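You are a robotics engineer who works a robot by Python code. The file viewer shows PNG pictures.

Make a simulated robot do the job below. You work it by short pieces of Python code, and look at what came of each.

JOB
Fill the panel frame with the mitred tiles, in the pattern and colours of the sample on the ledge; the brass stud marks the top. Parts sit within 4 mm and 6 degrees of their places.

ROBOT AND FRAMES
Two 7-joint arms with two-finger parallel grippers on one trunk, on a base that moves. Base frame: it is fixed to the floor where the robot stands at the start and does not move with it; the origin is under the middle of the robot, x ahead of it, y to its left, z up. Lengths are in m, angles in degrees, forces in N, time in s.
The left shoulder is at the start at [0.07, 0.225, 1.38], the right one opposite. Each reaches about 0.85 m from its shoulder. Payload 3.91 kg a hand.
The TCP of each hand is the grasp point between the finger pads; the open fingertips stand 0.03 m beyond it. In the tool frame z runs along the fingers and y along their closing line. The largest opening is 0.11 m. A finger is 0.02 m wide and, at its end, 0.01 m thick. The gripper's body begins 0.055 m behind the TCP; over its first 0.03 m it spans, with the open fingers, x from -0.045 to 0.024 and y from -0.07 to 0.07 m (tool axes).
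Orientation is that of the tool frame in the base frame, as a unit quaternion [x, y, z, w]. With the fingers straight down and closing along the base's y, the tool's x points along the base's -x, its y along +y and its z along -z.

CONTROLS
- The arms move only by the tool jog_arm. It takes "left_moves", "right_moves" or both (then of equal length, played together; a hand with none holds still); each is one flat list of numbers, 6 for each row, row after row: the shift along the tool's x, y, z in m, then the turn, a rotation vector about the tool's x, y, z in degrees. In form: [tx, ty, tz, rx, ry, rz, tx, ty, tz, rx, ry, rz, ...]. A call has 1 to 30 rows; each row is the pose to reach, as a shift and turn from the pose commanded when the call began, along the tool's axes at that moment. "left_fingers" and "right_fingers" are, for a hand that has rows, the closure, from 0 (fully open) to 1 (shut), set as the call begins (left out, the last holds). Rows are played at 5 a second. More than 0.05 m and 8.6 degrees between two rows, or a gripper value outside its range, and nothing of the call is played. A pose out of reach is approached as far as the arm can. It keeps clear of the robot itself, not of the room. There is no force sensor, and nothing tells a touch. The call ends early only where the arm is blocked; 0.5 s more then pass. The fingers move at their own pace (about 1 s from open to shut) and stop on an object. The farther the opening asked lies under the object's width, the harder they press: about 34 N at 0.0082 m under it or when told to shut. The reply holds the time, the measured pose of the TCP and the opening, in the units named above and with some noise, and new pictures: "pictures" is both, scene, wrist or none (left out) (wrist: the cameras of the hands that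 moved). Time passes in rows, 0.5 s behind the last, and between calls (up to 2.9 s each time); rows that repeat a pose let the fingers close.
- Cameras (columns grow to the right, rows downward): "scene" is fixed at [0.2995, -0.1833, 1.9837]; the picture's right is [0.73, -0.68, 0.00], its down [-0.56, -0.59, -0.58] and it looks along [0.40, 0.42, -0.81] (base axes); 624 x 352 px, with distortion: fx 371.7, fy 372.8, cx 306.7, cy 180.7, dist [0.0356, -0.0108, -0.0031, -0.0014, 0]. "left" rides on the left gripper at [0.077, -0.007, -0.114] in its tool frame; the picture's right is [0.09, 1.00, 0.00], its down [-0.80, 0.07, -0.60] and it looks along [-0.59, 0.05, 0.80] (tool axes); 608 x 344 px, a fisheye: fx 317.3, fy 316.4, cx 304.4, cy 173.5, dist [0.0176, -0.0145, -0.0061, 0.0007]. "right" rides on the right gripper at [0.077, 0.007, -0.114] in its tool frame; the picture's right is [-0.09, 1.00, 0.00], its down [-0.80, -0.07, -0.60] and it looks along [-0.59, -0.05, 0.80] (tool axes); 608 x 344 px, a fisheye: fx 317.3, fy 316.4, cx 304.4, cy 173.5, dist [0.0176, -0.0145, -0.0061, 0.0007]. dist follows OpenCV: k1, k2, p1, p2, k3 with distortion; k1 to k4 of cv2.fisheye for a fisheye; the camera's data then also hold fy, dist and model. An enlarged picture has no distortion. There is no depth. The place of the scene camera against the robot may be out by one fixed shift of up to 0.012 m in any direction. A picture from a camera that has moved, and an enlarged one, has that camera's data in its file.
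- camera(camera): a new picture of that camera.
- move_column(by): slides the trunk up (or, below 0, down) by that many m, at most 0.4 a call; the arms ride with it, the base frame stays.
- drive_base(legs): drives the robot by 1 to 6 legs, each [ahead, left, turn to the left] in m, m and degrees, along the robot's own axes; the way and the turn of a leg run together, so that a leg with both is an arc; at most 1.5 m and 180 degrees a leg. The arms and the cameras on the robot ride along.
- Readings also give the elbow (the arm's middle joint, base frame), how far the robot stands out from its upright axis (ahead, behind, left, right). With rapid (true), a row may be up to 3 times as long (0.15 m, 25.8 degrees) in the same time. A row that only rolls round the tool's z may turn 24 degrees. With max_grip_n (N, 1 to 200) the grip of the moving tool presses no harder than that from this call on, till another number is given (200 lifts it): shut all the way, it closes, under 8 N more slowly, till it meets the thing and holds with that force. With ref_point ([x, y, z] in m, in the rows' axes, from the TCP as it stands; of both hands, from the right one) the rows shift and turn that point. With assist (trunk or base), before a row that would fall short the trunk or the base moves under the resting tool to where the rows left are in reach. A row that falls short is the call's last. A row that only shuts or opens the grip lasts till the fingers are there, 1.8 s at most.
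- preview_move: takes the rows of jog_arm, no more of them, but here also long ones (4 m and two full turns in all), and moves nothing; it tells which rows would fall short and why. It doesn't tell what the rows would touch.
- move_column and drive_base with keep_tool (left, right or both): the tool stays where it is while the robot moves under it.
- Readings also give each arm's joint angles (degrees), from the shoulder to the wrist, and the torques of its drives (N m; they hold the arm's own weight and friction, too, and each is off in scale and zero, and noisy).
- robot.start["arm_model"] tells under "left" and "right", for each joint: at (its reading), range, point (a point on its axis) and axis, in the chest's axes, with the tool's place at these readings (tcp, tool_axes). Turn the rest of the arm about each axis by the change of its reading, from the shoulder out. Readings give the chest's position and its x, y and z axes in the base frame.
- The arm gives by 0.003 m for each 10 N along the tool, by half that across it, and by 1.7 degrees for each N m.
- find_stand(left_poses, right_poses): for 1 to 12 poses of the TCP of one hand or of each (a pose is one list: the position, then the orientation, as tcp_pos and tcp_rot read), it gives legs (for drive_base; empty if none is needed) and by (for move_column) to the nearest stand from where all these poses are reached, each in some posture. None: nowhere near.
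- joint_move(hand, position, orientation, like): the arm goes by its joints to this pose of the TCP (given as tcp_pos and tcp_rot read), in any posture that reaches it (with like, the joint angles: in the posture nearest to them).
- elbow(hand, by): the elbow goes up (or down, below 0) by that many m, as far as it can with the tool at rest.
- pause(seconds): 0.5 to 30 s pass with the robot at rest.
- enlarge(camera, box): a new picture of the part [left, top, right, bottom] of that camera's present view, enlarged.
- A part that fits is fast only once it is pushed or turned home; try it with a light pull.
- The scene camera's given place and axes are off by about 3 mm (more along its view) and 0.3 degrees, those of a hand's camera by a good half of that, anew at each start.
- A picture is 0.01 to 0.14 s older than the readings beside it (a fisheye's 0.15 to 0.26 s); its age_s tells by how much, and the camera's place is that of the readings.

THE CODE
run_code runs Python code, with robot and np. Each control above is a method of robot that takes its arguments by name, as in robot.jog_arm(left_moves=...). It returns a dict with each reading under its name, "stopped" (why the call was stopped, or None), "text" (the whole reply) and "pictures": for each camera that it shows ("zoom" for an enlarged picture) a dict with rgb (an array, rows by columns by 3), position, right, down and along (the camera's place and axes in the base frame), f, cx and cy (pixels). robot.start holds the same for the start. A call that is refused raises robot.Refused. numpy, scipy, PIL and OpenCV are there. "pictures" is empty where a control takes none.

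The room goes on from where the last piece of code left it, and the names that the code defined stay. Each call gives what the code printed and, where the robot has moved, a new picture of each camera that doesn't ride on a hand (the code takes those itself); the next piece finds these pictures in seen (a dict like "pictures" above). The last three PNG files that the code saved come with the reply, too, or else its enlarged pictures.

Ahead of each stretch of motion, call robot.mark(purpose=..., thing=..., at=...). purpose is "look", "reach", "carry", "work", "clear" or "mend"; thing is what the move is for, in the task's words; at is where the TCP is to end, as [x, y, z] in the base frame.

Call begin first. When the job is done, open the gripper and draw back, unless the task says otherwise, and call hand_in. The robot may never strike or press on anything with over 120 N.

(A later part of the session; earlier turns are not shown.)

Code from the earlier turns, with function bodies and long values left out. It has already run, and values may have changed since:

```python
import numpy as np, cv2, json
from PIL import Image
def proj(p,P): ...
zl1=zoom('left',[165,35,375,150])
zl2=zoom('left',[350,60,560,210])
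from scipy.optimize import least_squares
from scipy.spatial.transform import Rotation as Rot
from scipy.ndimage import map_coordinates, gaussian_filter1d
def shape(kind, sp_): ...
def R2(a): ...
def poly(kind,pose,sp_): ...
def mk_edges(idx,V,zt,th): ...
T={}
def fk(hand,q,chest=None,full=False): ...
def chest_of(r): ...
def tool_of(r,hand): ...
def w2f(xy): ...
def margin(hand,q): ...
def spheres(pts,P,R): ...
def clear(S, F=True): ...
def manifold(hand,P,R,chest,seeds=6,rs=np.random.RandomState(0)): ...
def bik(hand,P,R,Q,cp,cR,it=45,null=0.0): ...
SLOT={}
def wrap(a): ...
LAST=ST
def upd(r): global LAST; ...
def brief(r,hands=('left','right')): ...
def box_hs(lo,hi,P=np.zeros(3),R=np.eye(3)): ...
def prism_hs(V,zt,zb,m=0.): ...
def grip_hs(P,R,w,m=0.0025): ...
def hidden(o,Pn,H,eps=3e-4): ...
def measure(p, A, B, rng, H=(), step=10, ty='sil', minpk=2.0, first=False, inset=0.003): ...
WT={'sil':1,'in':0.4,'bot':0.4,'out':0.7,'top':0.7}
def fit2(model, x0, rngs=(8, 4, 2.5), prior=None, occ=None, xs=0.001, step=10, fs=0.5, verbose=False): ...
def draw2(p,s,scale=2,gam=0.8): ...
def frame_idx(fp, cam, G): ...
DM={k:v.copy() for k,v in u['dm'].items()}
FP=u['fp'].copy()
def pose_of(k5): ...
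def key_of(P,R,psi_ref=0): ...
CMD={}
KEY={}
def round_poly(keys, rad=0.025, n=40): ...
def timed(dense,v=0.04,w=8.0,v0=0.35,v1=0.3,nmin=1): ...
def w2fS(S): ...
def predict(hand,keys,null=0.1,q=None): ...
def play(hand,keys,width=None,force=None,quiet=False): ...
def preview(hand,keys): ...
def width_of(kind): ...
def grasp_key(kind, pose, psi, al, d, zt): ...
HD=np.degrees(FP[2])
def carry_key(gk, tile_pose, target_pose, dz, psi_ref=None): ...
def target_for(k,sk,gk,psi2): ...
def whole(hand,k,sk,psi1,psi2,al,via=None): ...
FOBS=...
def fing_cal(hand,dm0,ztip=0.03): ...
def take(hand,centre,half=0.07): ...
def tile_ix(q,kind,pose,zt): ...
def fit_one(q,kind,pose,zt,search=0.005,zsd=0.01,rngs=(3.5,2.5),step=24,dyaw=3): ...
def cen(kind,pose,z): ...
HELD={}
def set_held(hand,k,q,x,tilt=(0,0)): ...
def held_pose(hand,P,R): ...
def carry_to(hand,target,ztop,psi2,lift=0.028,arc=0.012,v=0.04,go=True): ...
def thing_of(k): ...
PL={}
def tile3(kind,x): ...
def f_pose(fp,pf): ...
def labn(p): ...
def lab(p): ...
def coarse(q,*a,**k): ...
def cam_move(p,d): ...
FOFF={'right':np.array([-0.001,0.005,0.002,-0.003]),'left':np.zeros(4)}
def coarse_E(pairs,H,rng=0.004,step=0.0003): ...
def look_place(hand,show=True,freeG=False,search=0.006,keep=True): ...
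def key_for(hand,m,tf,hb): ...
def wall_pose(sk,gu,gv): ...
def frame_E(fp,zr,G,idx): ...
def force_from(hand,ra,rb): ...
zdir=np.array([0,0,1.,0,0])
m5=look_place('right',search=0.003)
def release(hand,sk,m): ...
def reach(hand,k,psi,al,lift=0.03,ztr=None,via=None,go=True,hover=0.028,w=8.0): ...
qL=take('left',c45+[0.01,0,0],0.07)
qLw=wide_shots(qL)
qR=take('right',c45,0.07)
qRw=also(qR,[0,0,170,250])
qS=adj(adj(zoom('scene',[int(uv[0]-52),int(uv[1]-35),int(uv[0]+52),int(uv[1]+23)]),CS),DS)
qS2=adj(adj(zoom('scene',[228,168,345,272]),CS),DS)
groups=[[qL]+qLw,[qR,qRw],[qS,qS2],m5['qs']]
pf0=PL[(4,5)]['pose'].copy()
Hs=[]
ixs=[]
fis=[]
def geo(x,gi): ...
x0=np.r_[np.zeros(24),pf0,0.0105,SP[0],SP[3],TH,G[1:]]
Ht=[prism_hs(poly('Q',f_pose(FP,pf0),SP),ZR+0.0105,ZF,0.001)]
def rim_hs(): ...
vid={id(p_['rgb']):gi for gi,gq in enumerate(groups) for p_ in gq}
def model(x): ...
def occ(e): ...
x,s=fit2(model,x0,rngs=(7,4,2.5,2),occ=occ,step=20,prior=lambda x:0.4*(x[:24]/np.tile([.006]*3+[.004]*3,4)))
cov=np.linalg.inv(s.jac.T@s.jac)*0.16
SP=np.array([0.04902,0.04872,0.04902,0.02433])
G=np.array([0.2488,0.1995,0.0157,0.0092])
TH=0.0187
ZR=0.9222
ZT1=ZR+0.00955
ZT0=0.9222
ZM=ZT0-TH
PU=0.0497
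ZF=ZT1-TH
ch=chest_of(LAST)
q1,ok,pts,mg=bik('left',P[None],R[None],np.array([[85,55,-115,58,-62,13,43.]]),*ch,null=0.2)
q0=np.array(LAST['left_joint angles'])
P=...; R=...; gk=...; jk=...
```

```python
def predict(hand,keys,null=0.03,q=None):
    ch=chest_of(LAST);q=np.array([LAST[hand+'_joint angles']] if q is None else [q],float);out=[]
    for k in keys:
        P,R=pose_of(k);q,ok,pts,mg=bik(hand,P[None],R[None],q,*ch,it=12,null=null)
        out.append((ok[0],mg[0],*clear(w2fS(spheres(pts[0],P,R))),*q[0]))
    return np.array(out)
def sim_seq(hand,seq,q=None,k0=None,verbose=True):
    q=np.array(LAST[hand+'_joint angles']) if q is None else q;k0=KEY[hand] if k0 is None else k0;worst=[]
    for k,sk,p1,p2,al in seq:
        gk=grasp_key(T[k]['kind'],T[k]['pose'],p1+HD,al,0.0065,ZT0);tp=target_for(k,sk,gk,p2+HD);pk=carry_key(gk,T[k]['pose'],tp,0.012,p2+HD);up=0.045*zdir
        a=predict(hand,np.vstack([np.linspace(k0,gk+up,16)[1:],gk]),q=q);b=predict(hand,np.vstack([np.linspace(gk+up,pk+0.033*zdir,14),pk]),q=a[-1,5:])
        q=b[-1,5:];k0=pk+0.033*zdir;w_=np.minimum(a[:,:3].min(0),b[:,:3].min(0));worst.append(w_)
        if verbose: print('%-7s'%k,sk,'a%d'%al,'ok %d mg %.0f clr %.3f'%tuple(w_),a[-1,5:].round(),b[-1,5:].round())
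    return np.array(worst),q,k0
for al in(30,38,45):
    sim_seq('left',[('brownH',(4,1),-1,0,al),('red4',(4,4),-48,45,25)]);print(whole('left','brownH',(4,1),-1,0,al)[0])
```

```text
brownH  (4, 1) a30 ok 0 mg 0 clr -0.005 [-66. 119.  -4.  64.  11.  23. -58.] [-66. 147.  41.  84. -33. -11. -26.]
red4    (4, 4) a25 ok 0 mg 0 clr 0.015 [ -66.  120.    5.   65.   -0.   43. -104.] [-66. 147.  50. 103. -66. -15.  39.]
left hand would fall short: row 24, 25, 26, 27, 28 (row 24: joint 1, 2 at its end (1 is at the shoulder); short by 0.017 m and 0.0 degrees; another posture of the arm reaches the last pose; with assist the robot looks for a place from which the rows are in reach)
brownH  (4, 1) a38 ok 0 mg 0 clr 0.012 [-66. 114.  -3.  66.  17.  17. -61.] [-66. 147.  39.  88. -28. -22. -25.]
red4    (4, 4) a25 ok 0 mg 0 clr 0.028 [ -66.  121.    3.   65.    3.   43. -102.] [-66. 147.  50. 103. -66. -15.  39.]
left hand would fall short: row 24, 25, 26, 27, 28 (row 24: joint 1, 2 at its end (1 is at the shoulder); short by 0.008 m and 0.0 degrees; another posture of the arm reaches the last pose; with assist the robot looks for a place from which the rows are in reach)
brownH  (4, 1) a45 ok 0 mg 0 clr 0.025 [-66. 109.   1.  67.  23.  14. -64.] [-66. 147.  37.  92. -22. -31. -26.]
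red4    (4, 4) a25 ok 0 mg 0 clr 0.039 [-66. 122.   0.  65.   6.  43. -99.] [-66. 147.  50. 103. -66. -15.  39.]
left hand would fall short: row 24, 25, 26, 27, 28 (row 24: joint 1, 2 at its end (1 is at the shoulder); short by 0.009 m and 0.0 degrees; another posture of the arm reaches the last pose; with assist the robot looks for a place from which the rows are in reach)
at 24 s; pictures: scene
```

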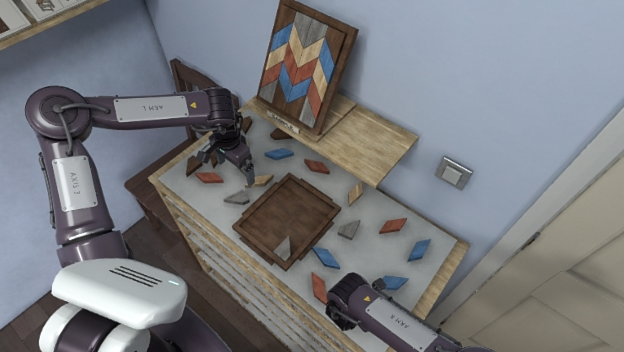

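```python
al=36
gk=grasp_key('Q',T['brownH']['pose'],-1+HD,al,0.0065,ZT0);jk=gk+0.085*zdir;P,R=pose_of(jk);sols=manifold('left',P,R,ch,seeds=10);print(P)
for q_,pts in sols[::2]:
    if q_[0]<0: continue
    path=[fk('left',q0+t*(q_-q0),ch,True) for t in np.linspace(0,1,11)]
    w_,qe,_=sim_seq('left',[('brownH',(4,1),-1,0,al),('red4',(4,4),-48,45,15)],q=q_,k0=jk,verbose=False)
    print('  ',q_.round(),'mg %.0f'%margin('left',q_),'low %.3f'%min(p_[0][2] for p_ in path),'clr %.3f'%min(clear(w2fS(spheres(p_[2],p_[0],p_[1])))[0] for p_ in path),w_.round(3).ravel(),qe.round())
```

```text
[0.5658 0.721  1.0306]
   [   1.   88.  -15.   72.  -41.   12. -104.] mg 43 low 1.031 clr 0.108 [ 1.    30.025  0.025  0.     0.     0.026] [  83.   29. -102.   92.  -80.  -21.   19.]
   [  14.   89.  -29.   72.  -40.   13. -103.] mg 44 low 1.031 clr 0.114 [ 1.    30.633  0.025  0.     0.     0.026] [  83.   29. -102.   92.  -80.  -21.   19.]
   [  28.   89.  -44.   72.  -39.   14. -102.] mg 45 low 1.031 clr 0.114 [ 1.    31.161  0.025  0.     0.     0.026] [  83.   29. -102.   92.  -80.  -21.   19.]
   [  42.   89.  -58.   72.  -39.   14. -102.] mg 45 low 1.031 clr 0.114 [ 1.    31.452  0.025  0.     0.     0.026] [  83.   29. -102.   92.  -80.  -21.   19.]
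   [  56.   89.  -72.   72.  -38.   14. -102.] mg 46 low 1.031 clr 0.114 [ 1.    32.163  0.025  0.     0.     0.026] [  83.   29. -102.   92.  -80.  -21.   19.]
   [  70.   89.  -87.   72.  -38.   14. -101.] mg 46 low 1.031 clr 0.114 [ 1.    33.675  0.025  0.     0.     0.026] [  83.   29. -102.   92.  -80.  -21.   19.]
   [  84.   89. -101.   73.  -38.   14. -101.] mg 46 low 1.031 clr 0.114 [ 1.    35.574  0.025  1.     0.9    0.026] [  84.   29. -104.   92.  -78.  -20.   19.]
   [  98.   89. -115.   73.  -38.   14. -101.] mg 32 low 1.031 clr 0.114 [ 1.    30.294  0.025  1.     2.882  0.026] [  87.   29. -107.   93.  -77.  -18.   20.]
   [ 112.   89. -129.   73.  -38.   14. -101.] mg 18 low 1.025 clr 0.114 [ 1.    18.373  0.025  1.     3.862  0.026] [  88.   28. -108.   93.  -76.  -17.   21.]
   [ 126.   89. -144.   73.  -37.   15. -100.] mg 3 low 1.018 clr 0.114 [1.    5.746 0.025 1.    4.271 0.026] [  88.   28. -109.   93.  -75.  -17.   21.]
   [   1.   71.   11.   66.  -61.   -4. -123.] mg 23 low 1.031 clr 0.111 [ 1.    23.368  0.025  0.     0.     0.026] [  83.   29. -102.   92.  -80.  -21.   19.]
   [   6.   63.   19.   64.  -68.  -15. -131.] mg 16 low 1.031 clr 0.114 [ 1.    16.255  0.025  0.     0.     0.026] [  83.   29. -102.   92.  -80.  -21.   19.]
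   [  12.   55.   28.   62.  -74.  -27. -139.] mg 10 low 1.031 clr 0.114 [ 1.    10.604  0.025  0.     0.     0.026] [  83.   29. -102.   92.  -80.  -21.   19.]
   [  18.   48.   38.   60.  -78.  -39. -146.] mg 6 low 1.031 clr 0.114 [1.    6.378 0.025 0.    0.    0.026] [  83.   29. -102.   92.  -80.  -21.   19.]
   [  23.   41.   47.   58.  -81.  -52. -153.] mg 3 low 1.031 clr 0.114 [1.    3.685 0.025 0.    0.    0.026] [  83.   29. -102.   92.  -80.  -21.   19.]
   [  29.   35.   57.   58.  -82.  -65. -161.] mg 2 low 1.031 clr 0.114 [1.    3.047 0.025 0.    0.    0.026] [  83.   29. -102.   92.  -80.  -21.   19.]
   [  35.   30.   66.   60.  -78.  -77. -172.] mg 0 low 1.031 clr 0.110 [1.    1.655 0.025 0.    0.    0.026] [  83.   29. -102.   92.  -80.  -21.   19.]
   [ 93.  26. 110.  62.  73. -23.  -1.] mg 11 low 1.005 clr 0.069 [0.    0.    0.025 0.    0.    0.026] [124. -23. 147. 114.  20.   5.  82.]
   [ 85.  23. 100.  60.  77. -36.   6.] mg 7 low 1.026 clr 0.068 [0.    0.    0.025 0.    0.    0.026] [124. -23. 147. 114.  20.   5.  82.]
   [ 77.  22.  90.  59.  80. -48.  13.] mg 4 low 1.031 clr 0.068 [0.    0.    0.025 0.    0.    0.026] [124. -23. 147. 114.  20.   5.  82.]
   [ 69.  21.  79.  58.  82. -61.  21.] mg 2 low 1.031 clr 0.070 [0.    0.    0.025 0.    0.    0.026] [124. -23. 147. 114.  20.   5.  82.]
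   [ 61.  20.  69.  59.  80. -73.  30.] mg 4 low 1.031 clr 0.066 [0.    0.    0.025 0.    0.    0.026] [  43.   23.  -72.   88.   84. -115.  172.]
   [ 54.  19.  62.  62.  73. -82.  42.] mg 11 low 1.031 clr 0.064 [0.    0.    0.025 0.    0.    0.026] [  43.   23.  -72.   88.   84. -115.  172.]
   [ 49.  18.  60.  66.  62. -87.  56.] mg 22 low 1.031 clr 0.065 [0.    0.    0.025 0.    0.    0.026] [  43.   23.  -72.   88.   84. -115.  172.]
   [ 46.  16.  60.  70.  49. -89.  69.] mg 26 low 1.031 clr 0.067 [0.    0.    0.025 0.    0.    0.026] [  43.   23.  -72.   88.   84. -115.  172.]
   [ 44.  14.  62.  73.  34. -90.  82.] mg 25 low 1.031 clr 0.070 [0.    0.    0.025 0.    0.    0.026] [  43.   23.  -72.   88.   84. -115.  172.]
   [ 42.  13.  64.  75.  19. -91.  95.] mg 24 low 1.031 clr 0.074 [1.    0.    0.025 0.    0.    0.026] [  43.   23.  -72.   88.   84. -115.  172.]
   [ 42.  13.  67.  76.   4. -91. 108.] mg 24 low 1.031 clr 0.079 [1.    5.858 0.025 0.    0.    0.026] [  43.   23.  -72.   88.   84. -115.  172.]
   [ 41.  13.  69.  76. -11. -91. 120.] mg 24 low 1.031 clr 0.083 [ 1.    10.229  0.025  0.     0.     0.026] [  43.   23.  -72.   88.   84. -115.  172.]
   [ 41.  15.  72.  74. -26. -91. 133.] mg 24 low 1.031 clr 0.088 [1.    8.652 0.025 0.    0.    0.026] [  43.   23.  -72.   88.   84. -115.  172.]
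   [ 41.  17.  73.  72. -41. -90. 146.] mg 25 low 1.031 clr 0.093 [1.    5.08  0.025 0.    0.    0.026] [  43.   23.  -72.   88.   84. -115.  172.]
   [ 40.  20.  74.  68. -55. -88. 159.] mg 13 low 1.031 clr 0.097 [1.    3.651 0.025 0.    0.    0.026] [  43.   23.  -72.   88.   84. -115.  172.]
   [101.  30. 120.  65.  67. -12.  -9.] mg 17 low 0.982 clr 0.071 [0.    0.    0.025 0.    0.    0.026] [124. -23. 147. 114.  20.   5.  82.]
   [109.  35. 128.  67.  59.  -2. -17.] mg 19 low 0.958 clr 0.074 [0.    0.    0.025 0.    0.    0.026] [124. -23. 147. 114.  20.   5.  82.]
   [117.  40. 136.  70.  50.   7. -26.] mg 11 low 0.933 clr 0.077 [0.    0.    0.025 0.    0.    0.026] [124. -23. 147. 114.  20.   5.  82.]
   [125.  46. 143.  72.  39.  14. -36.] mg 4 low 0.909 clr 0.080 [0.    0.    0.025 0.    0.    0.026] [124. -23. 147. 114.  20.   5.  82.]
at 24 s; pictures: none, as the robot has not moved
```

```python
al=40;k='brownH'
gk=grasp_key('Q',T[k]['pose'],-1+HD,al,0.0065,ZT0);jk=gk+0.085*zdir;P,R=pose_of(jk)
robot.mark(purpose='reach',thing='brown tile',at=[float(a) for a in pose_of(gk)[0]])
r=upd(robot.joint_move(hand='left',position=[float(a) for a in P],orientation=[float(a) for a in Rot.from_matrix(R).as_quat()],like=[88,89,-105,73,-34,12,-101]))
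brief(r,['left']);CMD['left']=(P,R);KEY['left']=jk.copy();print((key_of(*tool_of(r,'left'),0)-jk)*[1000,1000,1000,1,1])
hv=gk+0.028*zdir
play('left',timed(round_poly([jk,hv]),v=0.03,v1=0.15),width=SP[0]+0.018)
q=take('left',cen('Q',T[k]['pose'],ZT0),0.065);xx,s=fit_one(q,'Q',T[k]['pose'],ZT0,search=0.008)
print(np.round((xx-np.r_[T[k]['pose'],ZT0])*[1000,1000,57.3,1000],2),s.rms)
Image.fromarray(draw2(q,s,2,0.7)).save('a.png')
```

```text
t 28.6 base [0.1559, 0.0191, 7.4] chest [0.1602, 0.0243, 1.3282] out [0.527, 0.265, 0.714, 0.439]
left [0.5649, 0.7221, 1.0282] [0.938, 0.053, 0.342, -0.017] w 0.1097 q [67.9, 92.5, -88.1, 76.1, -30.8, 15.1, -99.0]
[ 0.478   1.0738 -1.577  -0.0102  0.0506]
t 30.5 left rows 4 err mm [-1.5  1.1  0.8] deg [-0.15  0.07] w 0.0663 q [61.7, 88.5, -92.2, 72.3, -20.1, 15.8, -96.5] clear [0.225 0.35  0.075] chest z 1.3282
[-1.08  6.56  0.13 -0.41] 0.15801549412501714
at 30 s; pictures: scene, a.png
```

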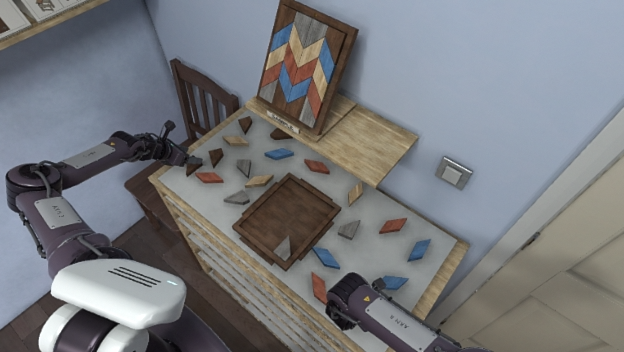

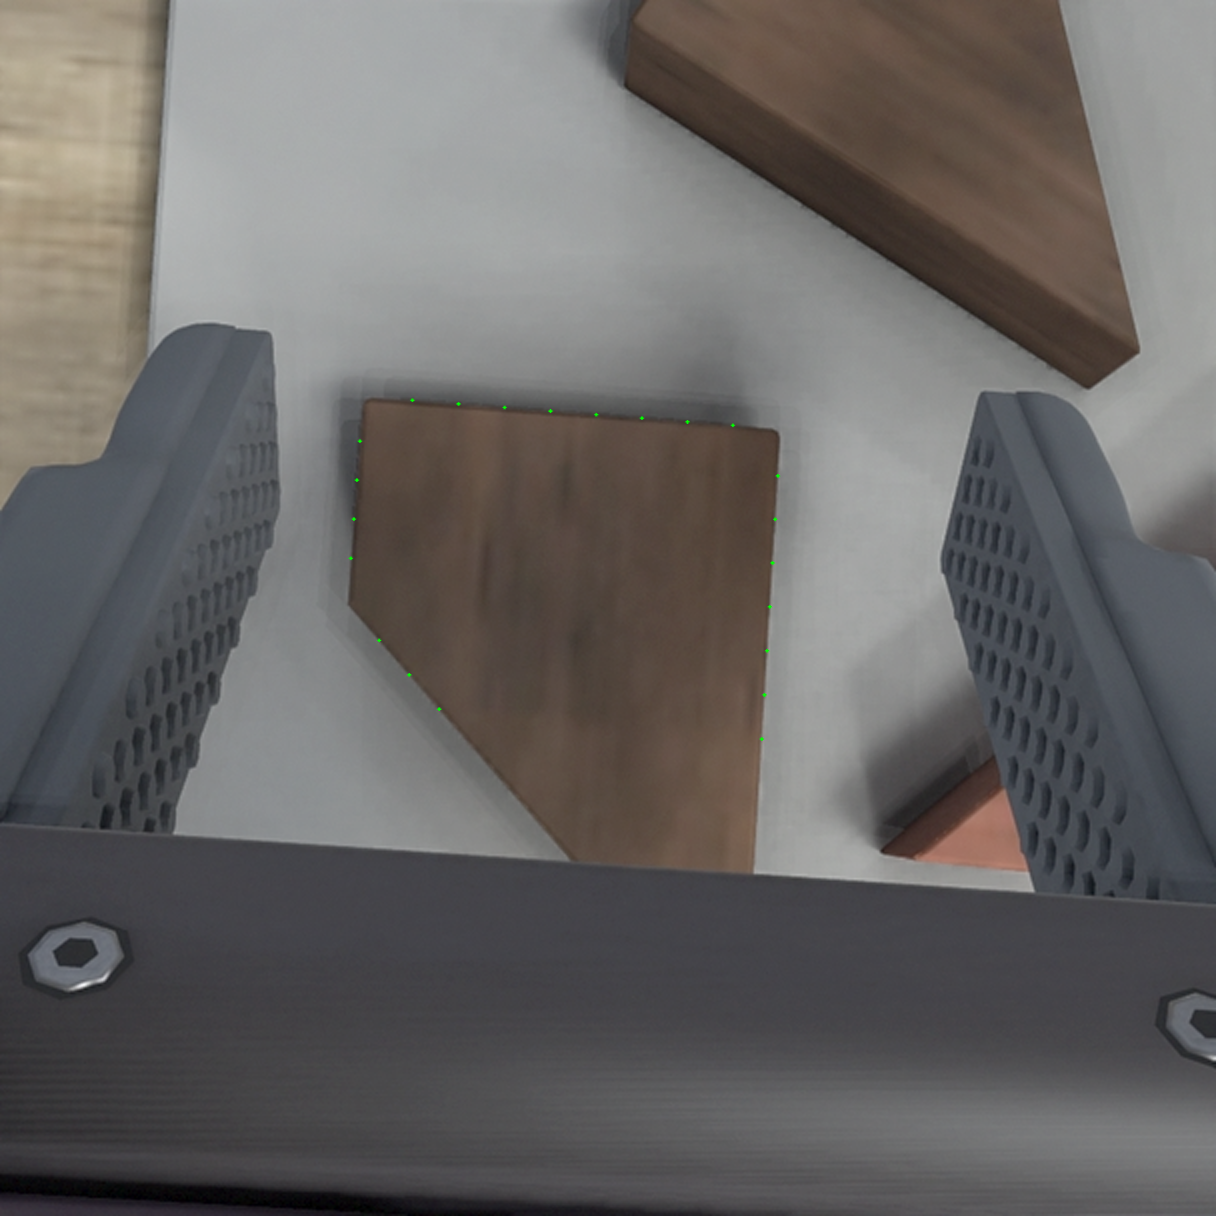

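```python
def grip_hs(P,R,w,m=0.0025):
    H=[box_hs([-0.045,-0.078,-0.13],[0.024+m*0.25,0.078,-0.055+m*0.25],P,R)]
    for lo,hi in(((-0.0105,0,-0.0),(0.0105,0.0105,0.03)),((-0.0125,0,-0.06),(0.0125,0.016,0.008))):
        for s_ in(1,-1):
            ys=sorted([s_*(w/2+lo[1]),s_*(w/2+hi[1])])
            H.append(box_hs(np.array([lo[0],ys[0],lo[2]])-m,np.array([hi[0],ys[1],hi[2]])+m,P,R))
    return H
FOBS['left']+=[(q['raw'],0.0663,-1,1,(273,331)),(q['raw'],0.0663,1,1,(981,392)),(q['raw'],0.0663,1,-1,(940,562))]
xl,f=fing_cal('left',DM['left'],0.029);print(xl*1000,f.round(1))
FOBS['right']=[o for o in FOBS['right'] if o[4] not in((307,858),(41,678))]
xr,f=fing_cal('right',DM['right'],0.029);print(xr*1000,f.round(1),DM['right']*1000)
DM['left']=xl[:6].copy()
def pick(hand,k,d=0.0068,force=15,search=0.009,show=True):
    kind=T[k]['kind'];q=take(hand,cen(kind,T[k]['pose'],ZT0),0.065);xx,s=fit_one(q,kind,T[k]['pose'],ZT0,search=search,zsd=0.004)
    print('tile off',np.round((xx-np.r_[T[k]['pose'],ZT0])*[1000,1000,57.3,1000],2),'rms %.2f'%s.rms,'n',sum(map(len,s.parts)))
    im1=draw2(q,s,1,0.7)
    if s.rms>0.9 or abs(xx[3]-ZT0)>0.005:
        Image.fromarray(im1).save('pick.png');raise RuntimeError('doubtful fit')
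    gk=grasp_key(kind,xx[:3],q['key'][3],KEY[hand][4],d,xx[3]*0.75+ZT0*0.25);gk[3]+=(q['cmd']-q['key'])[3]
    robot.mark(purpose='reach',thing=thing_of(k),at=[float(c_) for c_ in pose_of(gk)[0]])
    play(hand,timed(round_poly([KEY[hand],gk+0.014*zdir,gk],rad=0.006),v=0.016,v1=0.2))
    play(hand,[gk],width=0,force=force)
    qg=take(hand,cen(kind,xx[:3],ZT0),0.06);xg,s=fit_one(qg,kind,xx[:3],xx[3],search=0.003,zsd=0.002,rngs=(2.5,2))
    print('gripped: shift',np.round((xg-xx)*[1000,1000,57.3,1000],2),'depth %.1f'%((xg[3]-gk[2])*1000),'rms %.2f'%s.rms)
    Image.fromarray(np.hstack([im1,draw2(qg,s,1,0.7)])).save('pick.png')
    if abs(LAST[hand+'_grip_width']-width_of(kind))>0.003: raise RuntimeError('grip width wrong')
    set_held(hand,k,qg,xg);T[k]['seen']=xx
pick('left','brownH')
```

```text
[-0.9517  1.4561 -0.5057  3.3371  1.7701 -1.3237  9.6005  0.754 ] [-0.5 -1.   0.3  0.6 -0.2  0.1  0.   0.1  0.2  0.8 -0.2  0.1  0.3 -0.7 -0.5  0.7 -0.3  0.1 -0.1 -0.3  0.8]
[ 0.7124  0.9749  2.0853 -0.8835  0.332   3.0164  9.37    0.6101] [ 0.1  0.7 -1.1 -0.   1.2 -2.3  0.   0.1 -0.   3.9  0.2 -0.8 -0.3 -2.   0.4  0.5  1.  -0.   0.1 -0.5  0.6] [ 0.9275  0.6425  1.2    -0.8289  0.1345  3.957 ]
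tile off [-0.32  5.05  0.17 -1.  ] rms 0.22 n 25
t 31.8 left rows 4 err mm [ 0.3 -0.   0.4] deg [ 0.21 -0.15] w 0.0663 q [58.3, 84.7, -93.7, 67.7, -15.1, 17.0, -94.8] clear [0.235 0.347 0.046] chest z 1.3282
t 33.7 left rows 1 err mm [-0.1 -0.6  0.7] deg [ 0.02 -0.2 ] w 0.0481 q [58.2, 84.9, -93.6, 67.8, -15.1, 17.0, -94.7] clear [0.235 0.348 0.046] chest z 1.3282
gripped: shift [0.51 0.15 0.32 0.  ] depth 6.6 rms 0.06
at 34 s; pictures: scene, pick.png
```

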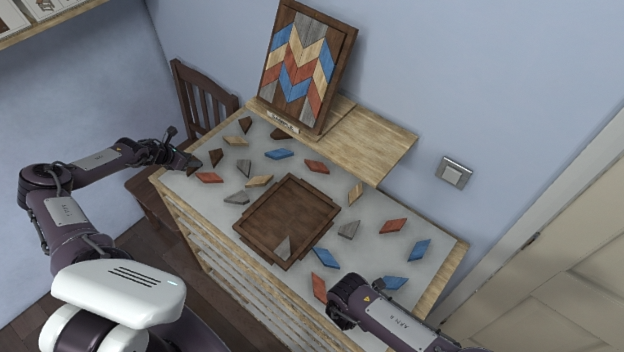

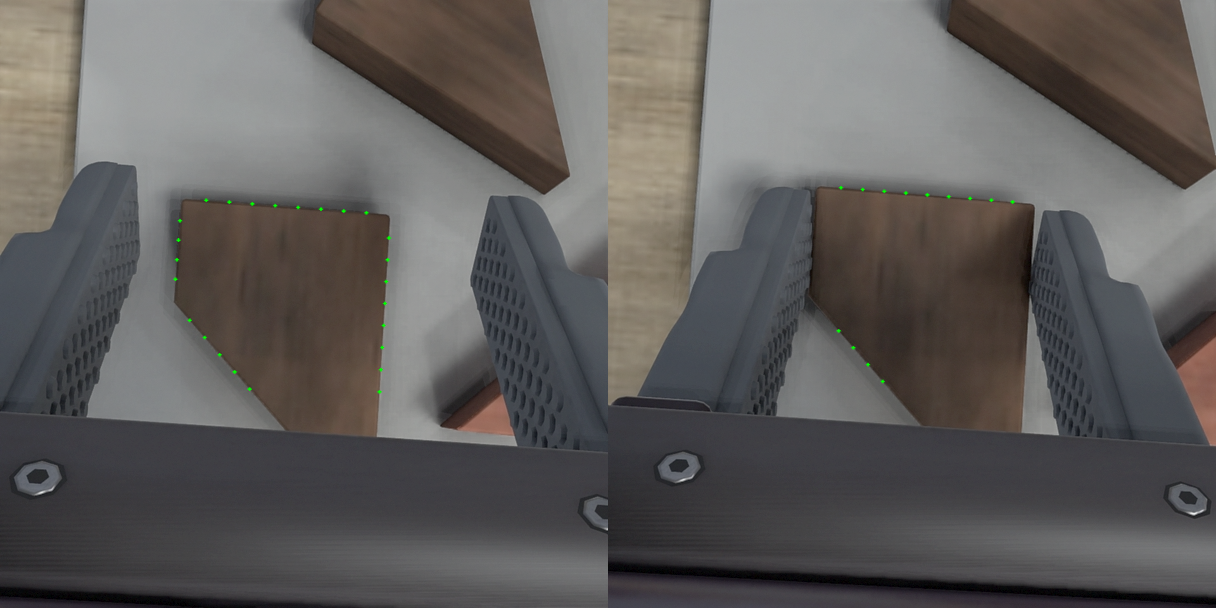

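```python
def held_hs(P,R,w):
    H=[box_hs([-0.045,-0.078,-0.13],[0.0245,0.078,-0.0545],P,R)]
    for s_ in(1,-1):
        ys=sorted([s_*(w/2-0.002),s_*(w/2+0.01)]);H.append(box_hs([-0.0115,ys[0],0.019],[0.0005,ys[1],0.031],P,R))
        ys=sorted([s_*(w/2+0.0014),s_*(w/2+0.016)]);H.append(box_hs([-0.013,ys[0],-0.06],[0.013,ys[1],0.031],P,R))
    return H
def fit_held(q,hand,tsd=0.012,zsd=0.002,search=0.0015):
    kind=T[HELD[hand]['k']]['kind'];x0=held_pose(hand,*q['tool']);H=held_hs(*q['tool'],q['w']);x1=x0.copy()
    if search: x1[:3]=coarse(q,kind,x0[:3],x0[3],H,search,1.5)
    ix=tile_ix(q,kind,x1[:3],x1[3])
    def model(x):
        V,dn=tile3(kind,x);return [(q,V[i]+dn*(ty=='bot'),V[j]+dn*(ty=='bot'),ty,'h') for i,j,ty in ix]
    x,s=fit2(model,x1,rngs=(4,2.5,2),occ=lambda e:H,xs=np.array([1e-3,1e-3,2e-2,1e-3,2e-2,2e-2]),step=12,fs=0.3,prior=lambda x:0.4*np.r_[(x[3]-x0[3])/zsd,(x[4:6]-x0[4:6])/tsd])
    s.rms=np.sqrt(np.mean(np.concatenate(s.parts)**2));s.x0=x0;return x,s
hp=held_pose('left',*CMD['left']);qg=take('left',cen('Q',hp[:3],hp[3]),0.06);xh,s=fit_held(qg,'left',tsd=1e-4)
print((xh-s.x0)*[1000,1000,57.3,1000,57.3,57.3],s.rms,(xh[3]-qg['key'][2])*1000);set_held('left','brownH',qg,xh)
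Image.fromarray(draw2(qg,s,1,0.7)).save('a.png')
def slot_target(hand,tf):
    return f_pose(FP+FOFF[hand][:3]*[1,1,0],np.array(tf))
tf=wall_pose((4,1),0.002,0.002);print(tf)
keys=carry_to('left',slot_target('left',tf),ZT1+TH+0.004,HD,go=False)
print(predict('left',keys)[:,:5].round(3)[::2])
```

```text
[ 0.1504  0.1638 -0.0101 -0.6614 -0.      0.    ] 0.23318718595552093 5.889226701920047
[ 0.1102 -0.0732  3.1416]
carry 16 rows; worst [41.389  0.037  0.202  0.063] every row is in reach
[[ 1.    54.664  0.226  0.347  0.063]
 [ 1.    57.402  0.175  0.332  0.091]
 [ 1.    53.941  0.12   0.311  0.091]
 [ 1.    48.14   0.09   0.289  0.091]
 [ 1.    45.616  0.071  0.267  0.091]
 [ 1.    46.413  0.054  0.245  0.091]
 [ 1.    43.023  0.039  0.223  0.091]
 [ 1.    41.396  0.039  0.207  0.083]]
at 34 s; pictures: scene, a.png
```

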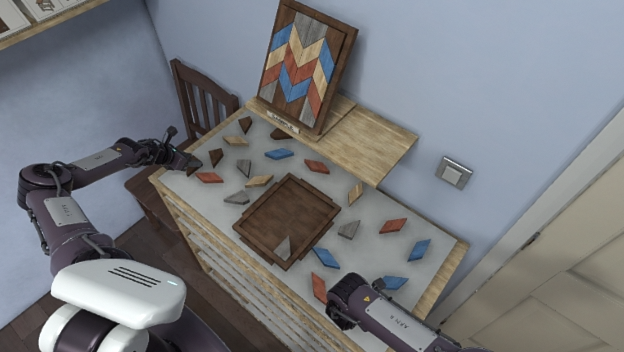

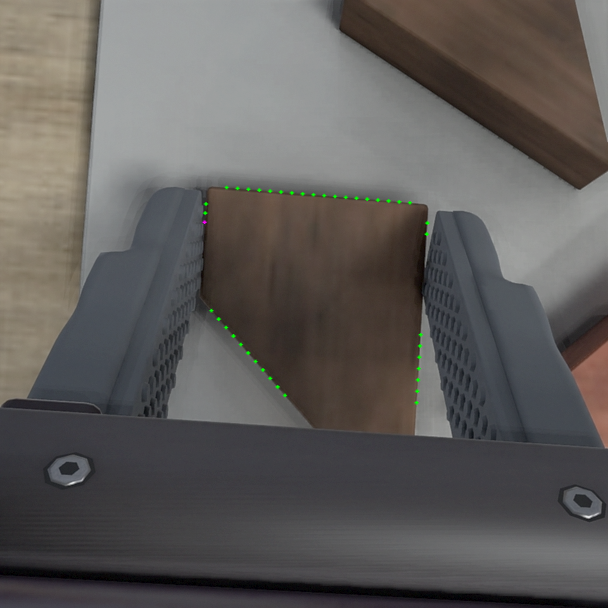

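```python
def soft(keys,k0):
    prev=keys[-2] if len(keys)>1 else k0
    return np.vstack([keys[:-1],keys[-1]+(prev-keys[-1])*0.05,keys[-1]])
def carry_to(hand,target,ztop,psi2,lift=0.028,arc=0.012,v=0.04,go=True,via=None):
    k0=KEY[hand];hp=held_pose(hand,*pose_of(k0));tp=np.array(target,float)
    ck=carry_key(k0,hp[:3],tp,0)
    if abs(wrap(ck[3]-psi2))>90: tp[2]+=np.pi
    hv=carry_key(k0,hp[:3],tp,ztop-hp[3],psi2)
    a=k0.copy();a[2]=max(k0[2]+lift,hv[2])+arc;a[:2]+=(hv-k0)[:2]*0.02
    b=hv.copy();b[2]=a[2]
    pts_=[k0,a,b,hv];rad=[0.02,0.02]
    if via is not None: pts_=[k0,a]+[np.array(v_) for v_ in via(a,b)]+[b,hv];rad=[0.02]+[0.06]*(len(pts_)-4)+[0.02]
    keys=soft(timed(round_poly(pts_,rad=rad),v=v,v1=0.12),k0)
    pr=predict(hand,keys);pv=preview(hand,keys);print('carry',len(keys),'rows; worst',pr[:,1:5].min(0).round(3),pv,'end q',pr[-1,5:].round())
    if not go: return keys
    if pv!='every row is in reach' or pr[:,2].min()<0.012: raise RuntimeError('not safe')
    robot.mark(purpose='carry',thing=thing_of(HELD[hand]['k']),at=[float(c_) for c_ in pose_of(hv-[0,0,ztop-ZT1,0,0])[0]])
    play(hand,keys);return tp
carry_to('left',slot_target('left',tf),ZT1+TH+0.001,HD)
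m1=look_place('left',search=0.008)
```

```text
carry 17 rows; worst [40.291  0.035  0.202  0.064] every row is in reach end q [ 68.  38. -85.  85. -42. -41. -64.]
t 37.9 left rows 17 err mm [-0.4 -0.3 -0.4] deg [-0.37 -0.16] w 0.0481 q [69.1, 38.8, -86.8, 86.6, -42.4, -40.4, -62.4] clear [0.045 0.202 0.076] chest z 1.3269
held moved [-0.21  0.23  0.8  -0.3   1.02  0.3 ] tilt [0.97 0.3 ] depth 5.6 rms 0.74
frame [0.91 0.62 0.22] dz -0.37 tilt [ 0.04 -0.02] rms 0.22 | tile in frame [ 107.61  -73.75 -179.73] bottom above floor 19.8
at 38 s; pictures: scene, place.png
```

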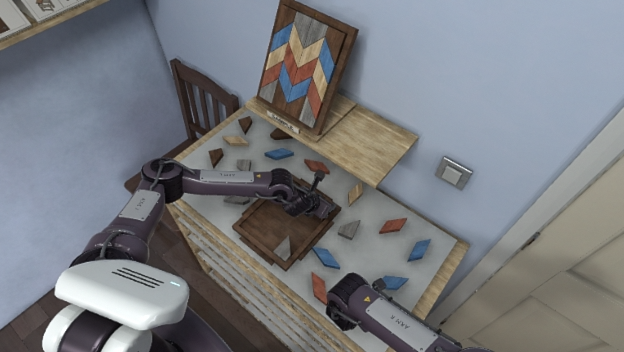

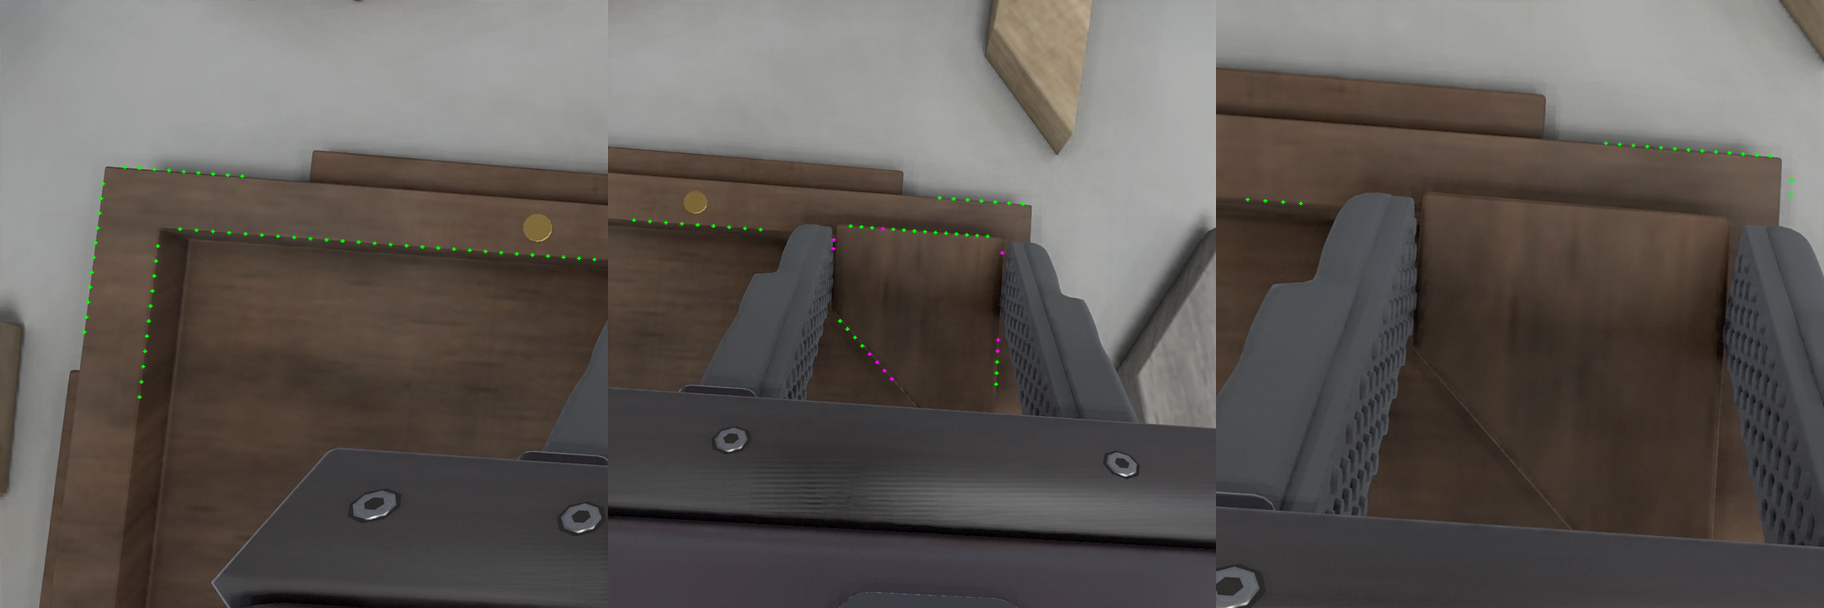

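```python
def grain_map(q,hand,h_,res=0.0002):
    # the held tile's top face, rectified with its pose in the hand
    kind=T[h_['k']]['kind'];V=shape(kind,SP);lo=V.min(0);hi=V.max(0)
    A,B=np.meshgrid(np.arange(lo[0],hi[0],res),np.arange(lo[1],hi[1],res));Pl=np.c_[A.ravel(),B.ravel(),0*A.ravel()]
    P,R=q['tool'];Pw=(Pl@h_['R'].T+h_['t'])@R.T+P;uv=proj(q,Pw).astype(np.float32)
    Aa,bb=prism_hs(V,1,-1,-0.002);ok=(Pl@Aa.T<bb).all(1)&~hidden(q['position'],Pw,grip_hs(P,R,q['w'],0.004))
    g_=np.log(q['rgb'].astype(np.float32).mean(2)+10);im=cv2.remap(g_,uv[:,0].reshape(A.shape),uv[:,1].reshape(A.shape),cv2.INTER_CUBIC)
    m=ok.reshape(A.shape).astype(np.float32);bl=lambda s_:cv2.GaussianBlur(im*m,(0,0),s_)/np.maximum(cv2.GaussianBlur(m,(0,0),s_),1e-3)
    return (bl(1.5)-bl(6))*m,m,A,B
def grain_shift(q0,q1,hand,h_):
    a,m,A,B=grain_map(q0,hand,h_);b,m2,_,_=grain_map(q1,hand,h_);m=cv2.erode(m*m2,np.ones((9,9)))>0;res=0.0002
    I,J=np.nonzero(m);I=I[::3];J=J[::3];pa,pb=A[I,J],B[I,J]
    def r(x): return map_coordinates(b,[I+(x[1]+x[2]*pa)/res,J+(x[0]-x[2]*pb)/res],order=1)-a[I,J]
    s=least_squares(r,np.zeros(3),x_scale=[2e-4,2e-4,1e-2],diff_step=None,jac='3-point')
    return s.x*[1000,1000,57.3],np.corrcoef(s.fun+a[I,J],a[I,J])[0,1]
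print(grain_shift(qg,m1['q'],'left',HELD['left']))
HELD['left']['q']=qg
def fit3(edges,qs,x0,rngs,occ,xs,step,prior,fs=0.4):
    x=np.array(x0,float)
    for it,rng in enumerate(rngs):
        E=edges(x);isout=lambda e:isinstance(e[3],str) and e[3][2]=='o'
        def rg(p,e):
            pxmm=p['f']/1000/max(((e[0]+e[1])/2-p['position'])@p['along'],0.12)
            return max(2.0,(rng[1] if isout(e) else rng[0])*pxmm)
        M=[[measure(p,e[0],e[1],rg(p,e),occ(e[3]),step,e[2],first=(e[2]=='top'),minpk=6 if isout(e) else 2,inset=0.002) for e in E] for p in qs];D_=[]
        for p,Mp in zip(qs,M):
            ii=[i for i,m in enumerate(Mp) if m is not None]
            if ii: D_.append((p,np.concatenate([[i]*len(Mp[i]) for i in ii]),np.vstack([Mp[i] for i in ii]),np.concatenate([Mp[i][:,5]*WT[E[i][2]] for i in ii])))
        def r(x):
            E2=edges(x);A=np.array([e[0] for e in E2]);B=np.array([e[1] for e in E2])
            return np.concatenate([((proj(p,A[i]+m[:,:1]*(B[i]-A[i]))-m[:,1:3])*m[:,3:5]).sum(1)*w for p,i,m,w in D_]+[prior(x)])
        s=least_squares(r,x,loss='soft_l1',f_scale=fs,x_scale=xs,max_nfev=15);x=s.x
    E=edges(x);s.E=[(p,*e) for p in qs for e in E];s.M=[m for Mp in M for m in Mp]
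    s.parts=[((proj(e[0],e[1]+m[:,:1]*(e[2]-e[1]))-m[:,1:3])*m[:,3:5]).sum(1) if m is not None else np.zeros(0) for e,m in zip(s.E,s.M)]
    return x,s
_fit3=fit3
def fit3(edges,qs,x0,rngs,**k): return _fit3(edges,qs,x0,((1.2,3.5),(0.8,1.5),(0.5,0.6)),**k)
_fit_held=fit_held
def fit_held(q,hand,**k):
    h_=HELD[hand]
    if h_['k'].startswith('brown') and 'q' in h_:
        d_,cc=grain_shift(h_['q'],q,hand,h_);x0=held_pose(hand,*q['tool']);x=x0.copy();print('grain shift',d_.round(2),'corr %.2f'%cc)
        if cc>0.5: x[:2]+=R2(x0[2])@d_[:2]/1000;x[2]+=d_[2]/57.3
        class S_: pass
        s=S_();V,dn=tile3(T[h_['k']]['kind'],x);s.E=[(q,V[i],V[(i+1)%4],'sil','h') for i in range(4)];s.M=[np.linspace(.1,.9,5)[:,None]]*4;s.parts=[np.zeros(5)]*4;s.rms=0;s.x0=x0
        return x,s
    return _fit_held(q,hand,**k)
m1=look_place('left',search=0.004)
```

```text
(array([-0.0005,  0.0513, -0.2812]), np.float64(0.7979616187845524))
grain shift [ 0.    0.05 -0.27] corr 0.79
held moved [ 0.   -0.05 -0.27  0.    0.    0.  ] tilt [-0.15  0.09] depth 5.9 rms 0.00
frame [1.19 2.06 0.28] dz -2.36 tilt [ 0.15 -0.1 ] rms 0.27 | tile in frame [107.23 -75.56 179.16] bottom above floor 22.1
at 38 s; pictures: place.png
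```

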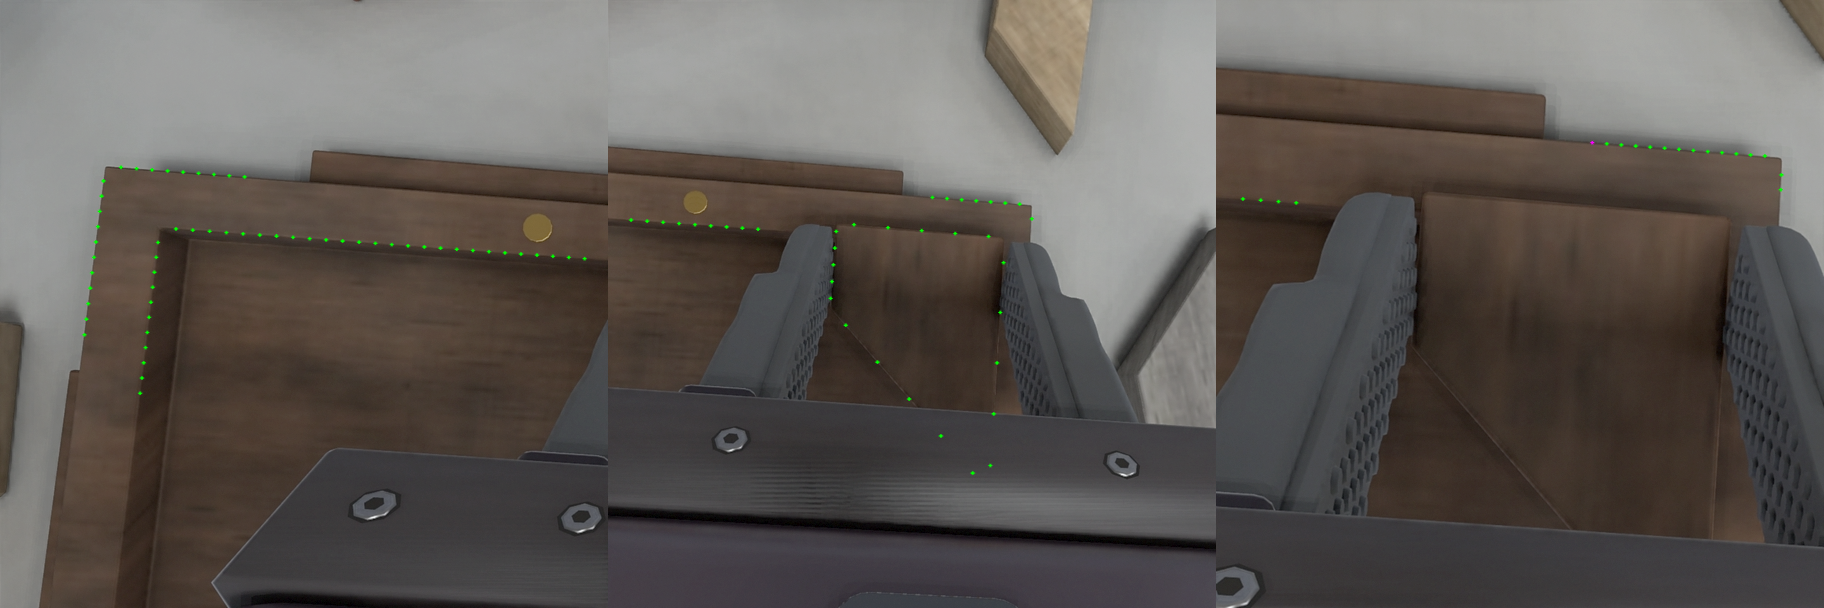

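```python
DATA=[]
def nudge(hand,m,steps,v=0.008,look=True,search=0.003):
    k0=KEY[hand].copy();ks_=[k0]+[key_for(hand,m,tf,hb) for tf,hb in steps]
    keys=soft(timed(round_poly(ks_,rad=0.002),v=v,v0=0.6,v1=0.4),k0);q0=LAST[hand+'_joint angles'];r0=LAST
    play(hand,keys)
    if not look: return
    m2=look_place(hand,search=search);tf,hb=steps[-1]
    e=np.r_[(m2['rel'][:2]-tf[:2])*1000,(m2['hb']-hb)*1000,(np.degrees(m2['rel'][2]-tf[2])+90)%180-90]
    cm=np.r_[(tf[:2]-m['rel'][:2])*1000,(hb-m['hb'])*1000]
    print('  commanded',cm.round(2),'missed by',e.round(2),'F',force_from(hand,r0,LAST)[0].round(1));DATA.append((hand,k0,keys,q0,cm,e))
    return m2
tf=wall_pose((4,1),0.0027,0.0025)
m2=nudge('left',m1,[(tf,0.015),(tf,0.005)])
```

```text
t 39.1 left rows 5 err mm [-0.5 -0.2 -0. ] deg [-0.24 -0.16] w 0.0481 q [67.8, 38.1, -88.0, 84.4, -39.4, -40.2, -63.6] clear [0.06  0.2   0.059] chest z 1.327
grain shift [ 0.01  0.06 -0.18] corr 0.80
held moved [-0.01 -0.06 -0.18  0.    0.    0.  ] tilt [-0.19  0.22] depth 5.9 rms 0.00
frame [1.88 1.05 0.36] dz -2.69 tilt [ 0.19 -0.19] rms 0.20 | tile in frame [ 108.89  -71.79 -179.95] bottom above floor 5.3
  commanded [  2.31   2.82 -17.06] missed by [-0.64  0.95  0.32  0.06] F [-0.2  0.3  0.4]
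at 39 s; pictures: scene, place.png
```

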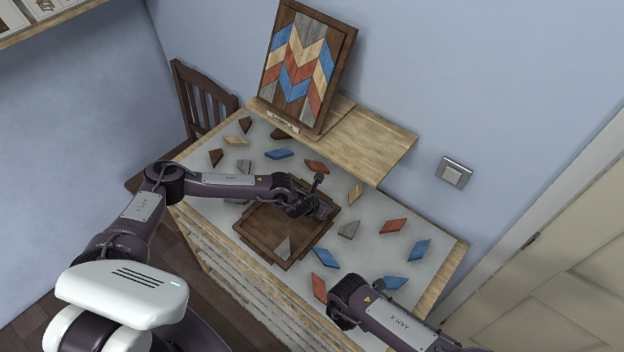

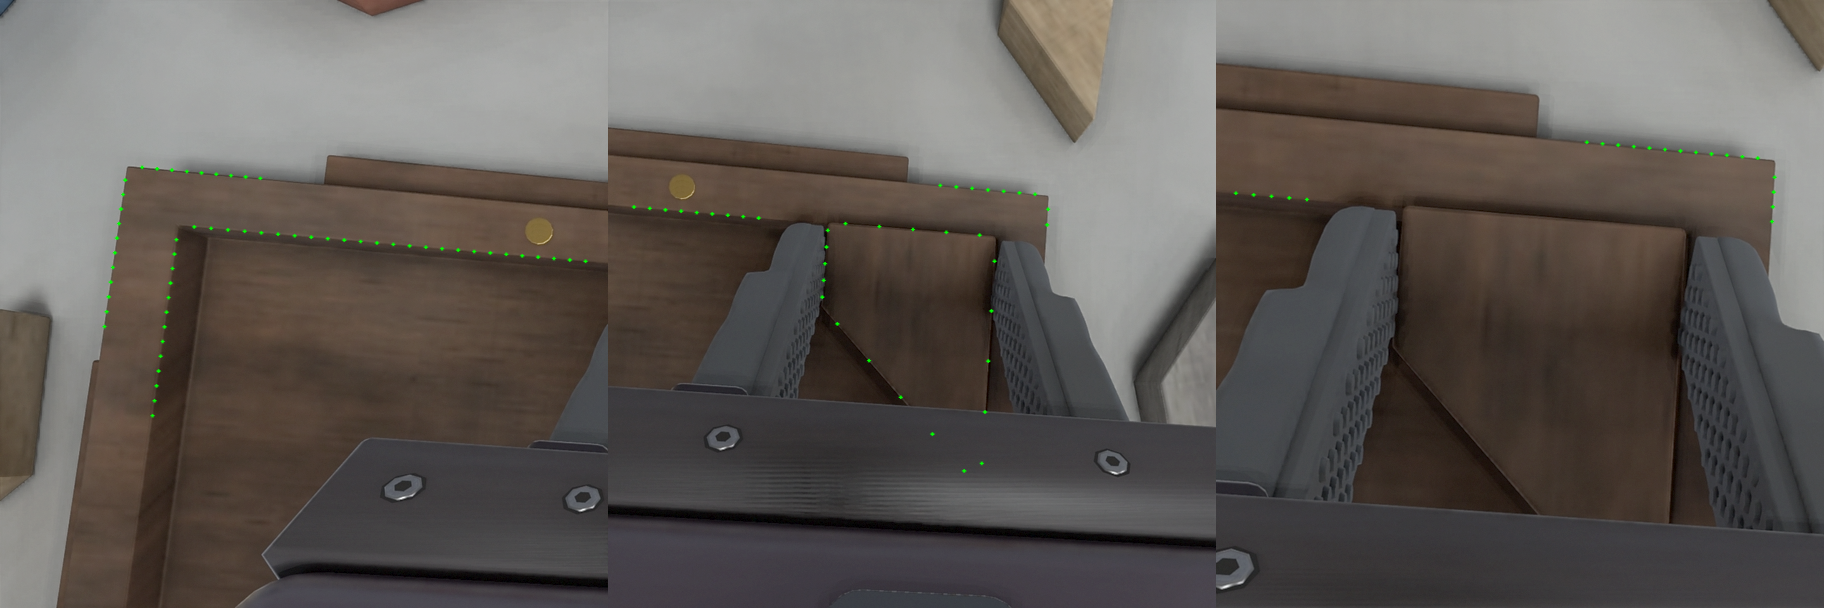

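```python
tf=wall_pose((4,1),0.0003,0.0002)
m3=nudge('left',m2,[(tf,0.0012)])
```

```text
t 40.0 left rows 3 err mm [-0.4  1.6  0.4] deg [-0.18 -0.16] w 0.0481 q [67.7, 37.1, -88.2, 83.1, -38.9, -40.0, -64.0] clear [0.064 0.197 0.055] chest z 1.327
grain shift [ 0.01  0.04 -0.24] corr 0.81
held moved [-0.   -0.04 -0.24  0.    0.    0.  ] tilt [-0.23  0.18] depth 5.9 rms 0.00
frame [2.2 0.5 0.3] dz -1.99 tilt [ 0.2  -0.06] rms 0.33 | tile in frame [ 111.78  -74.31 -179.98] bottom above floor 0.5
  commanded [ 3.04 -3.25 -4.12] missed by [-0.15  0.73 -0.7   0.04] F [ 0.5  0.1 -1. ]
at 40 s; pictures: scene, place.png
```

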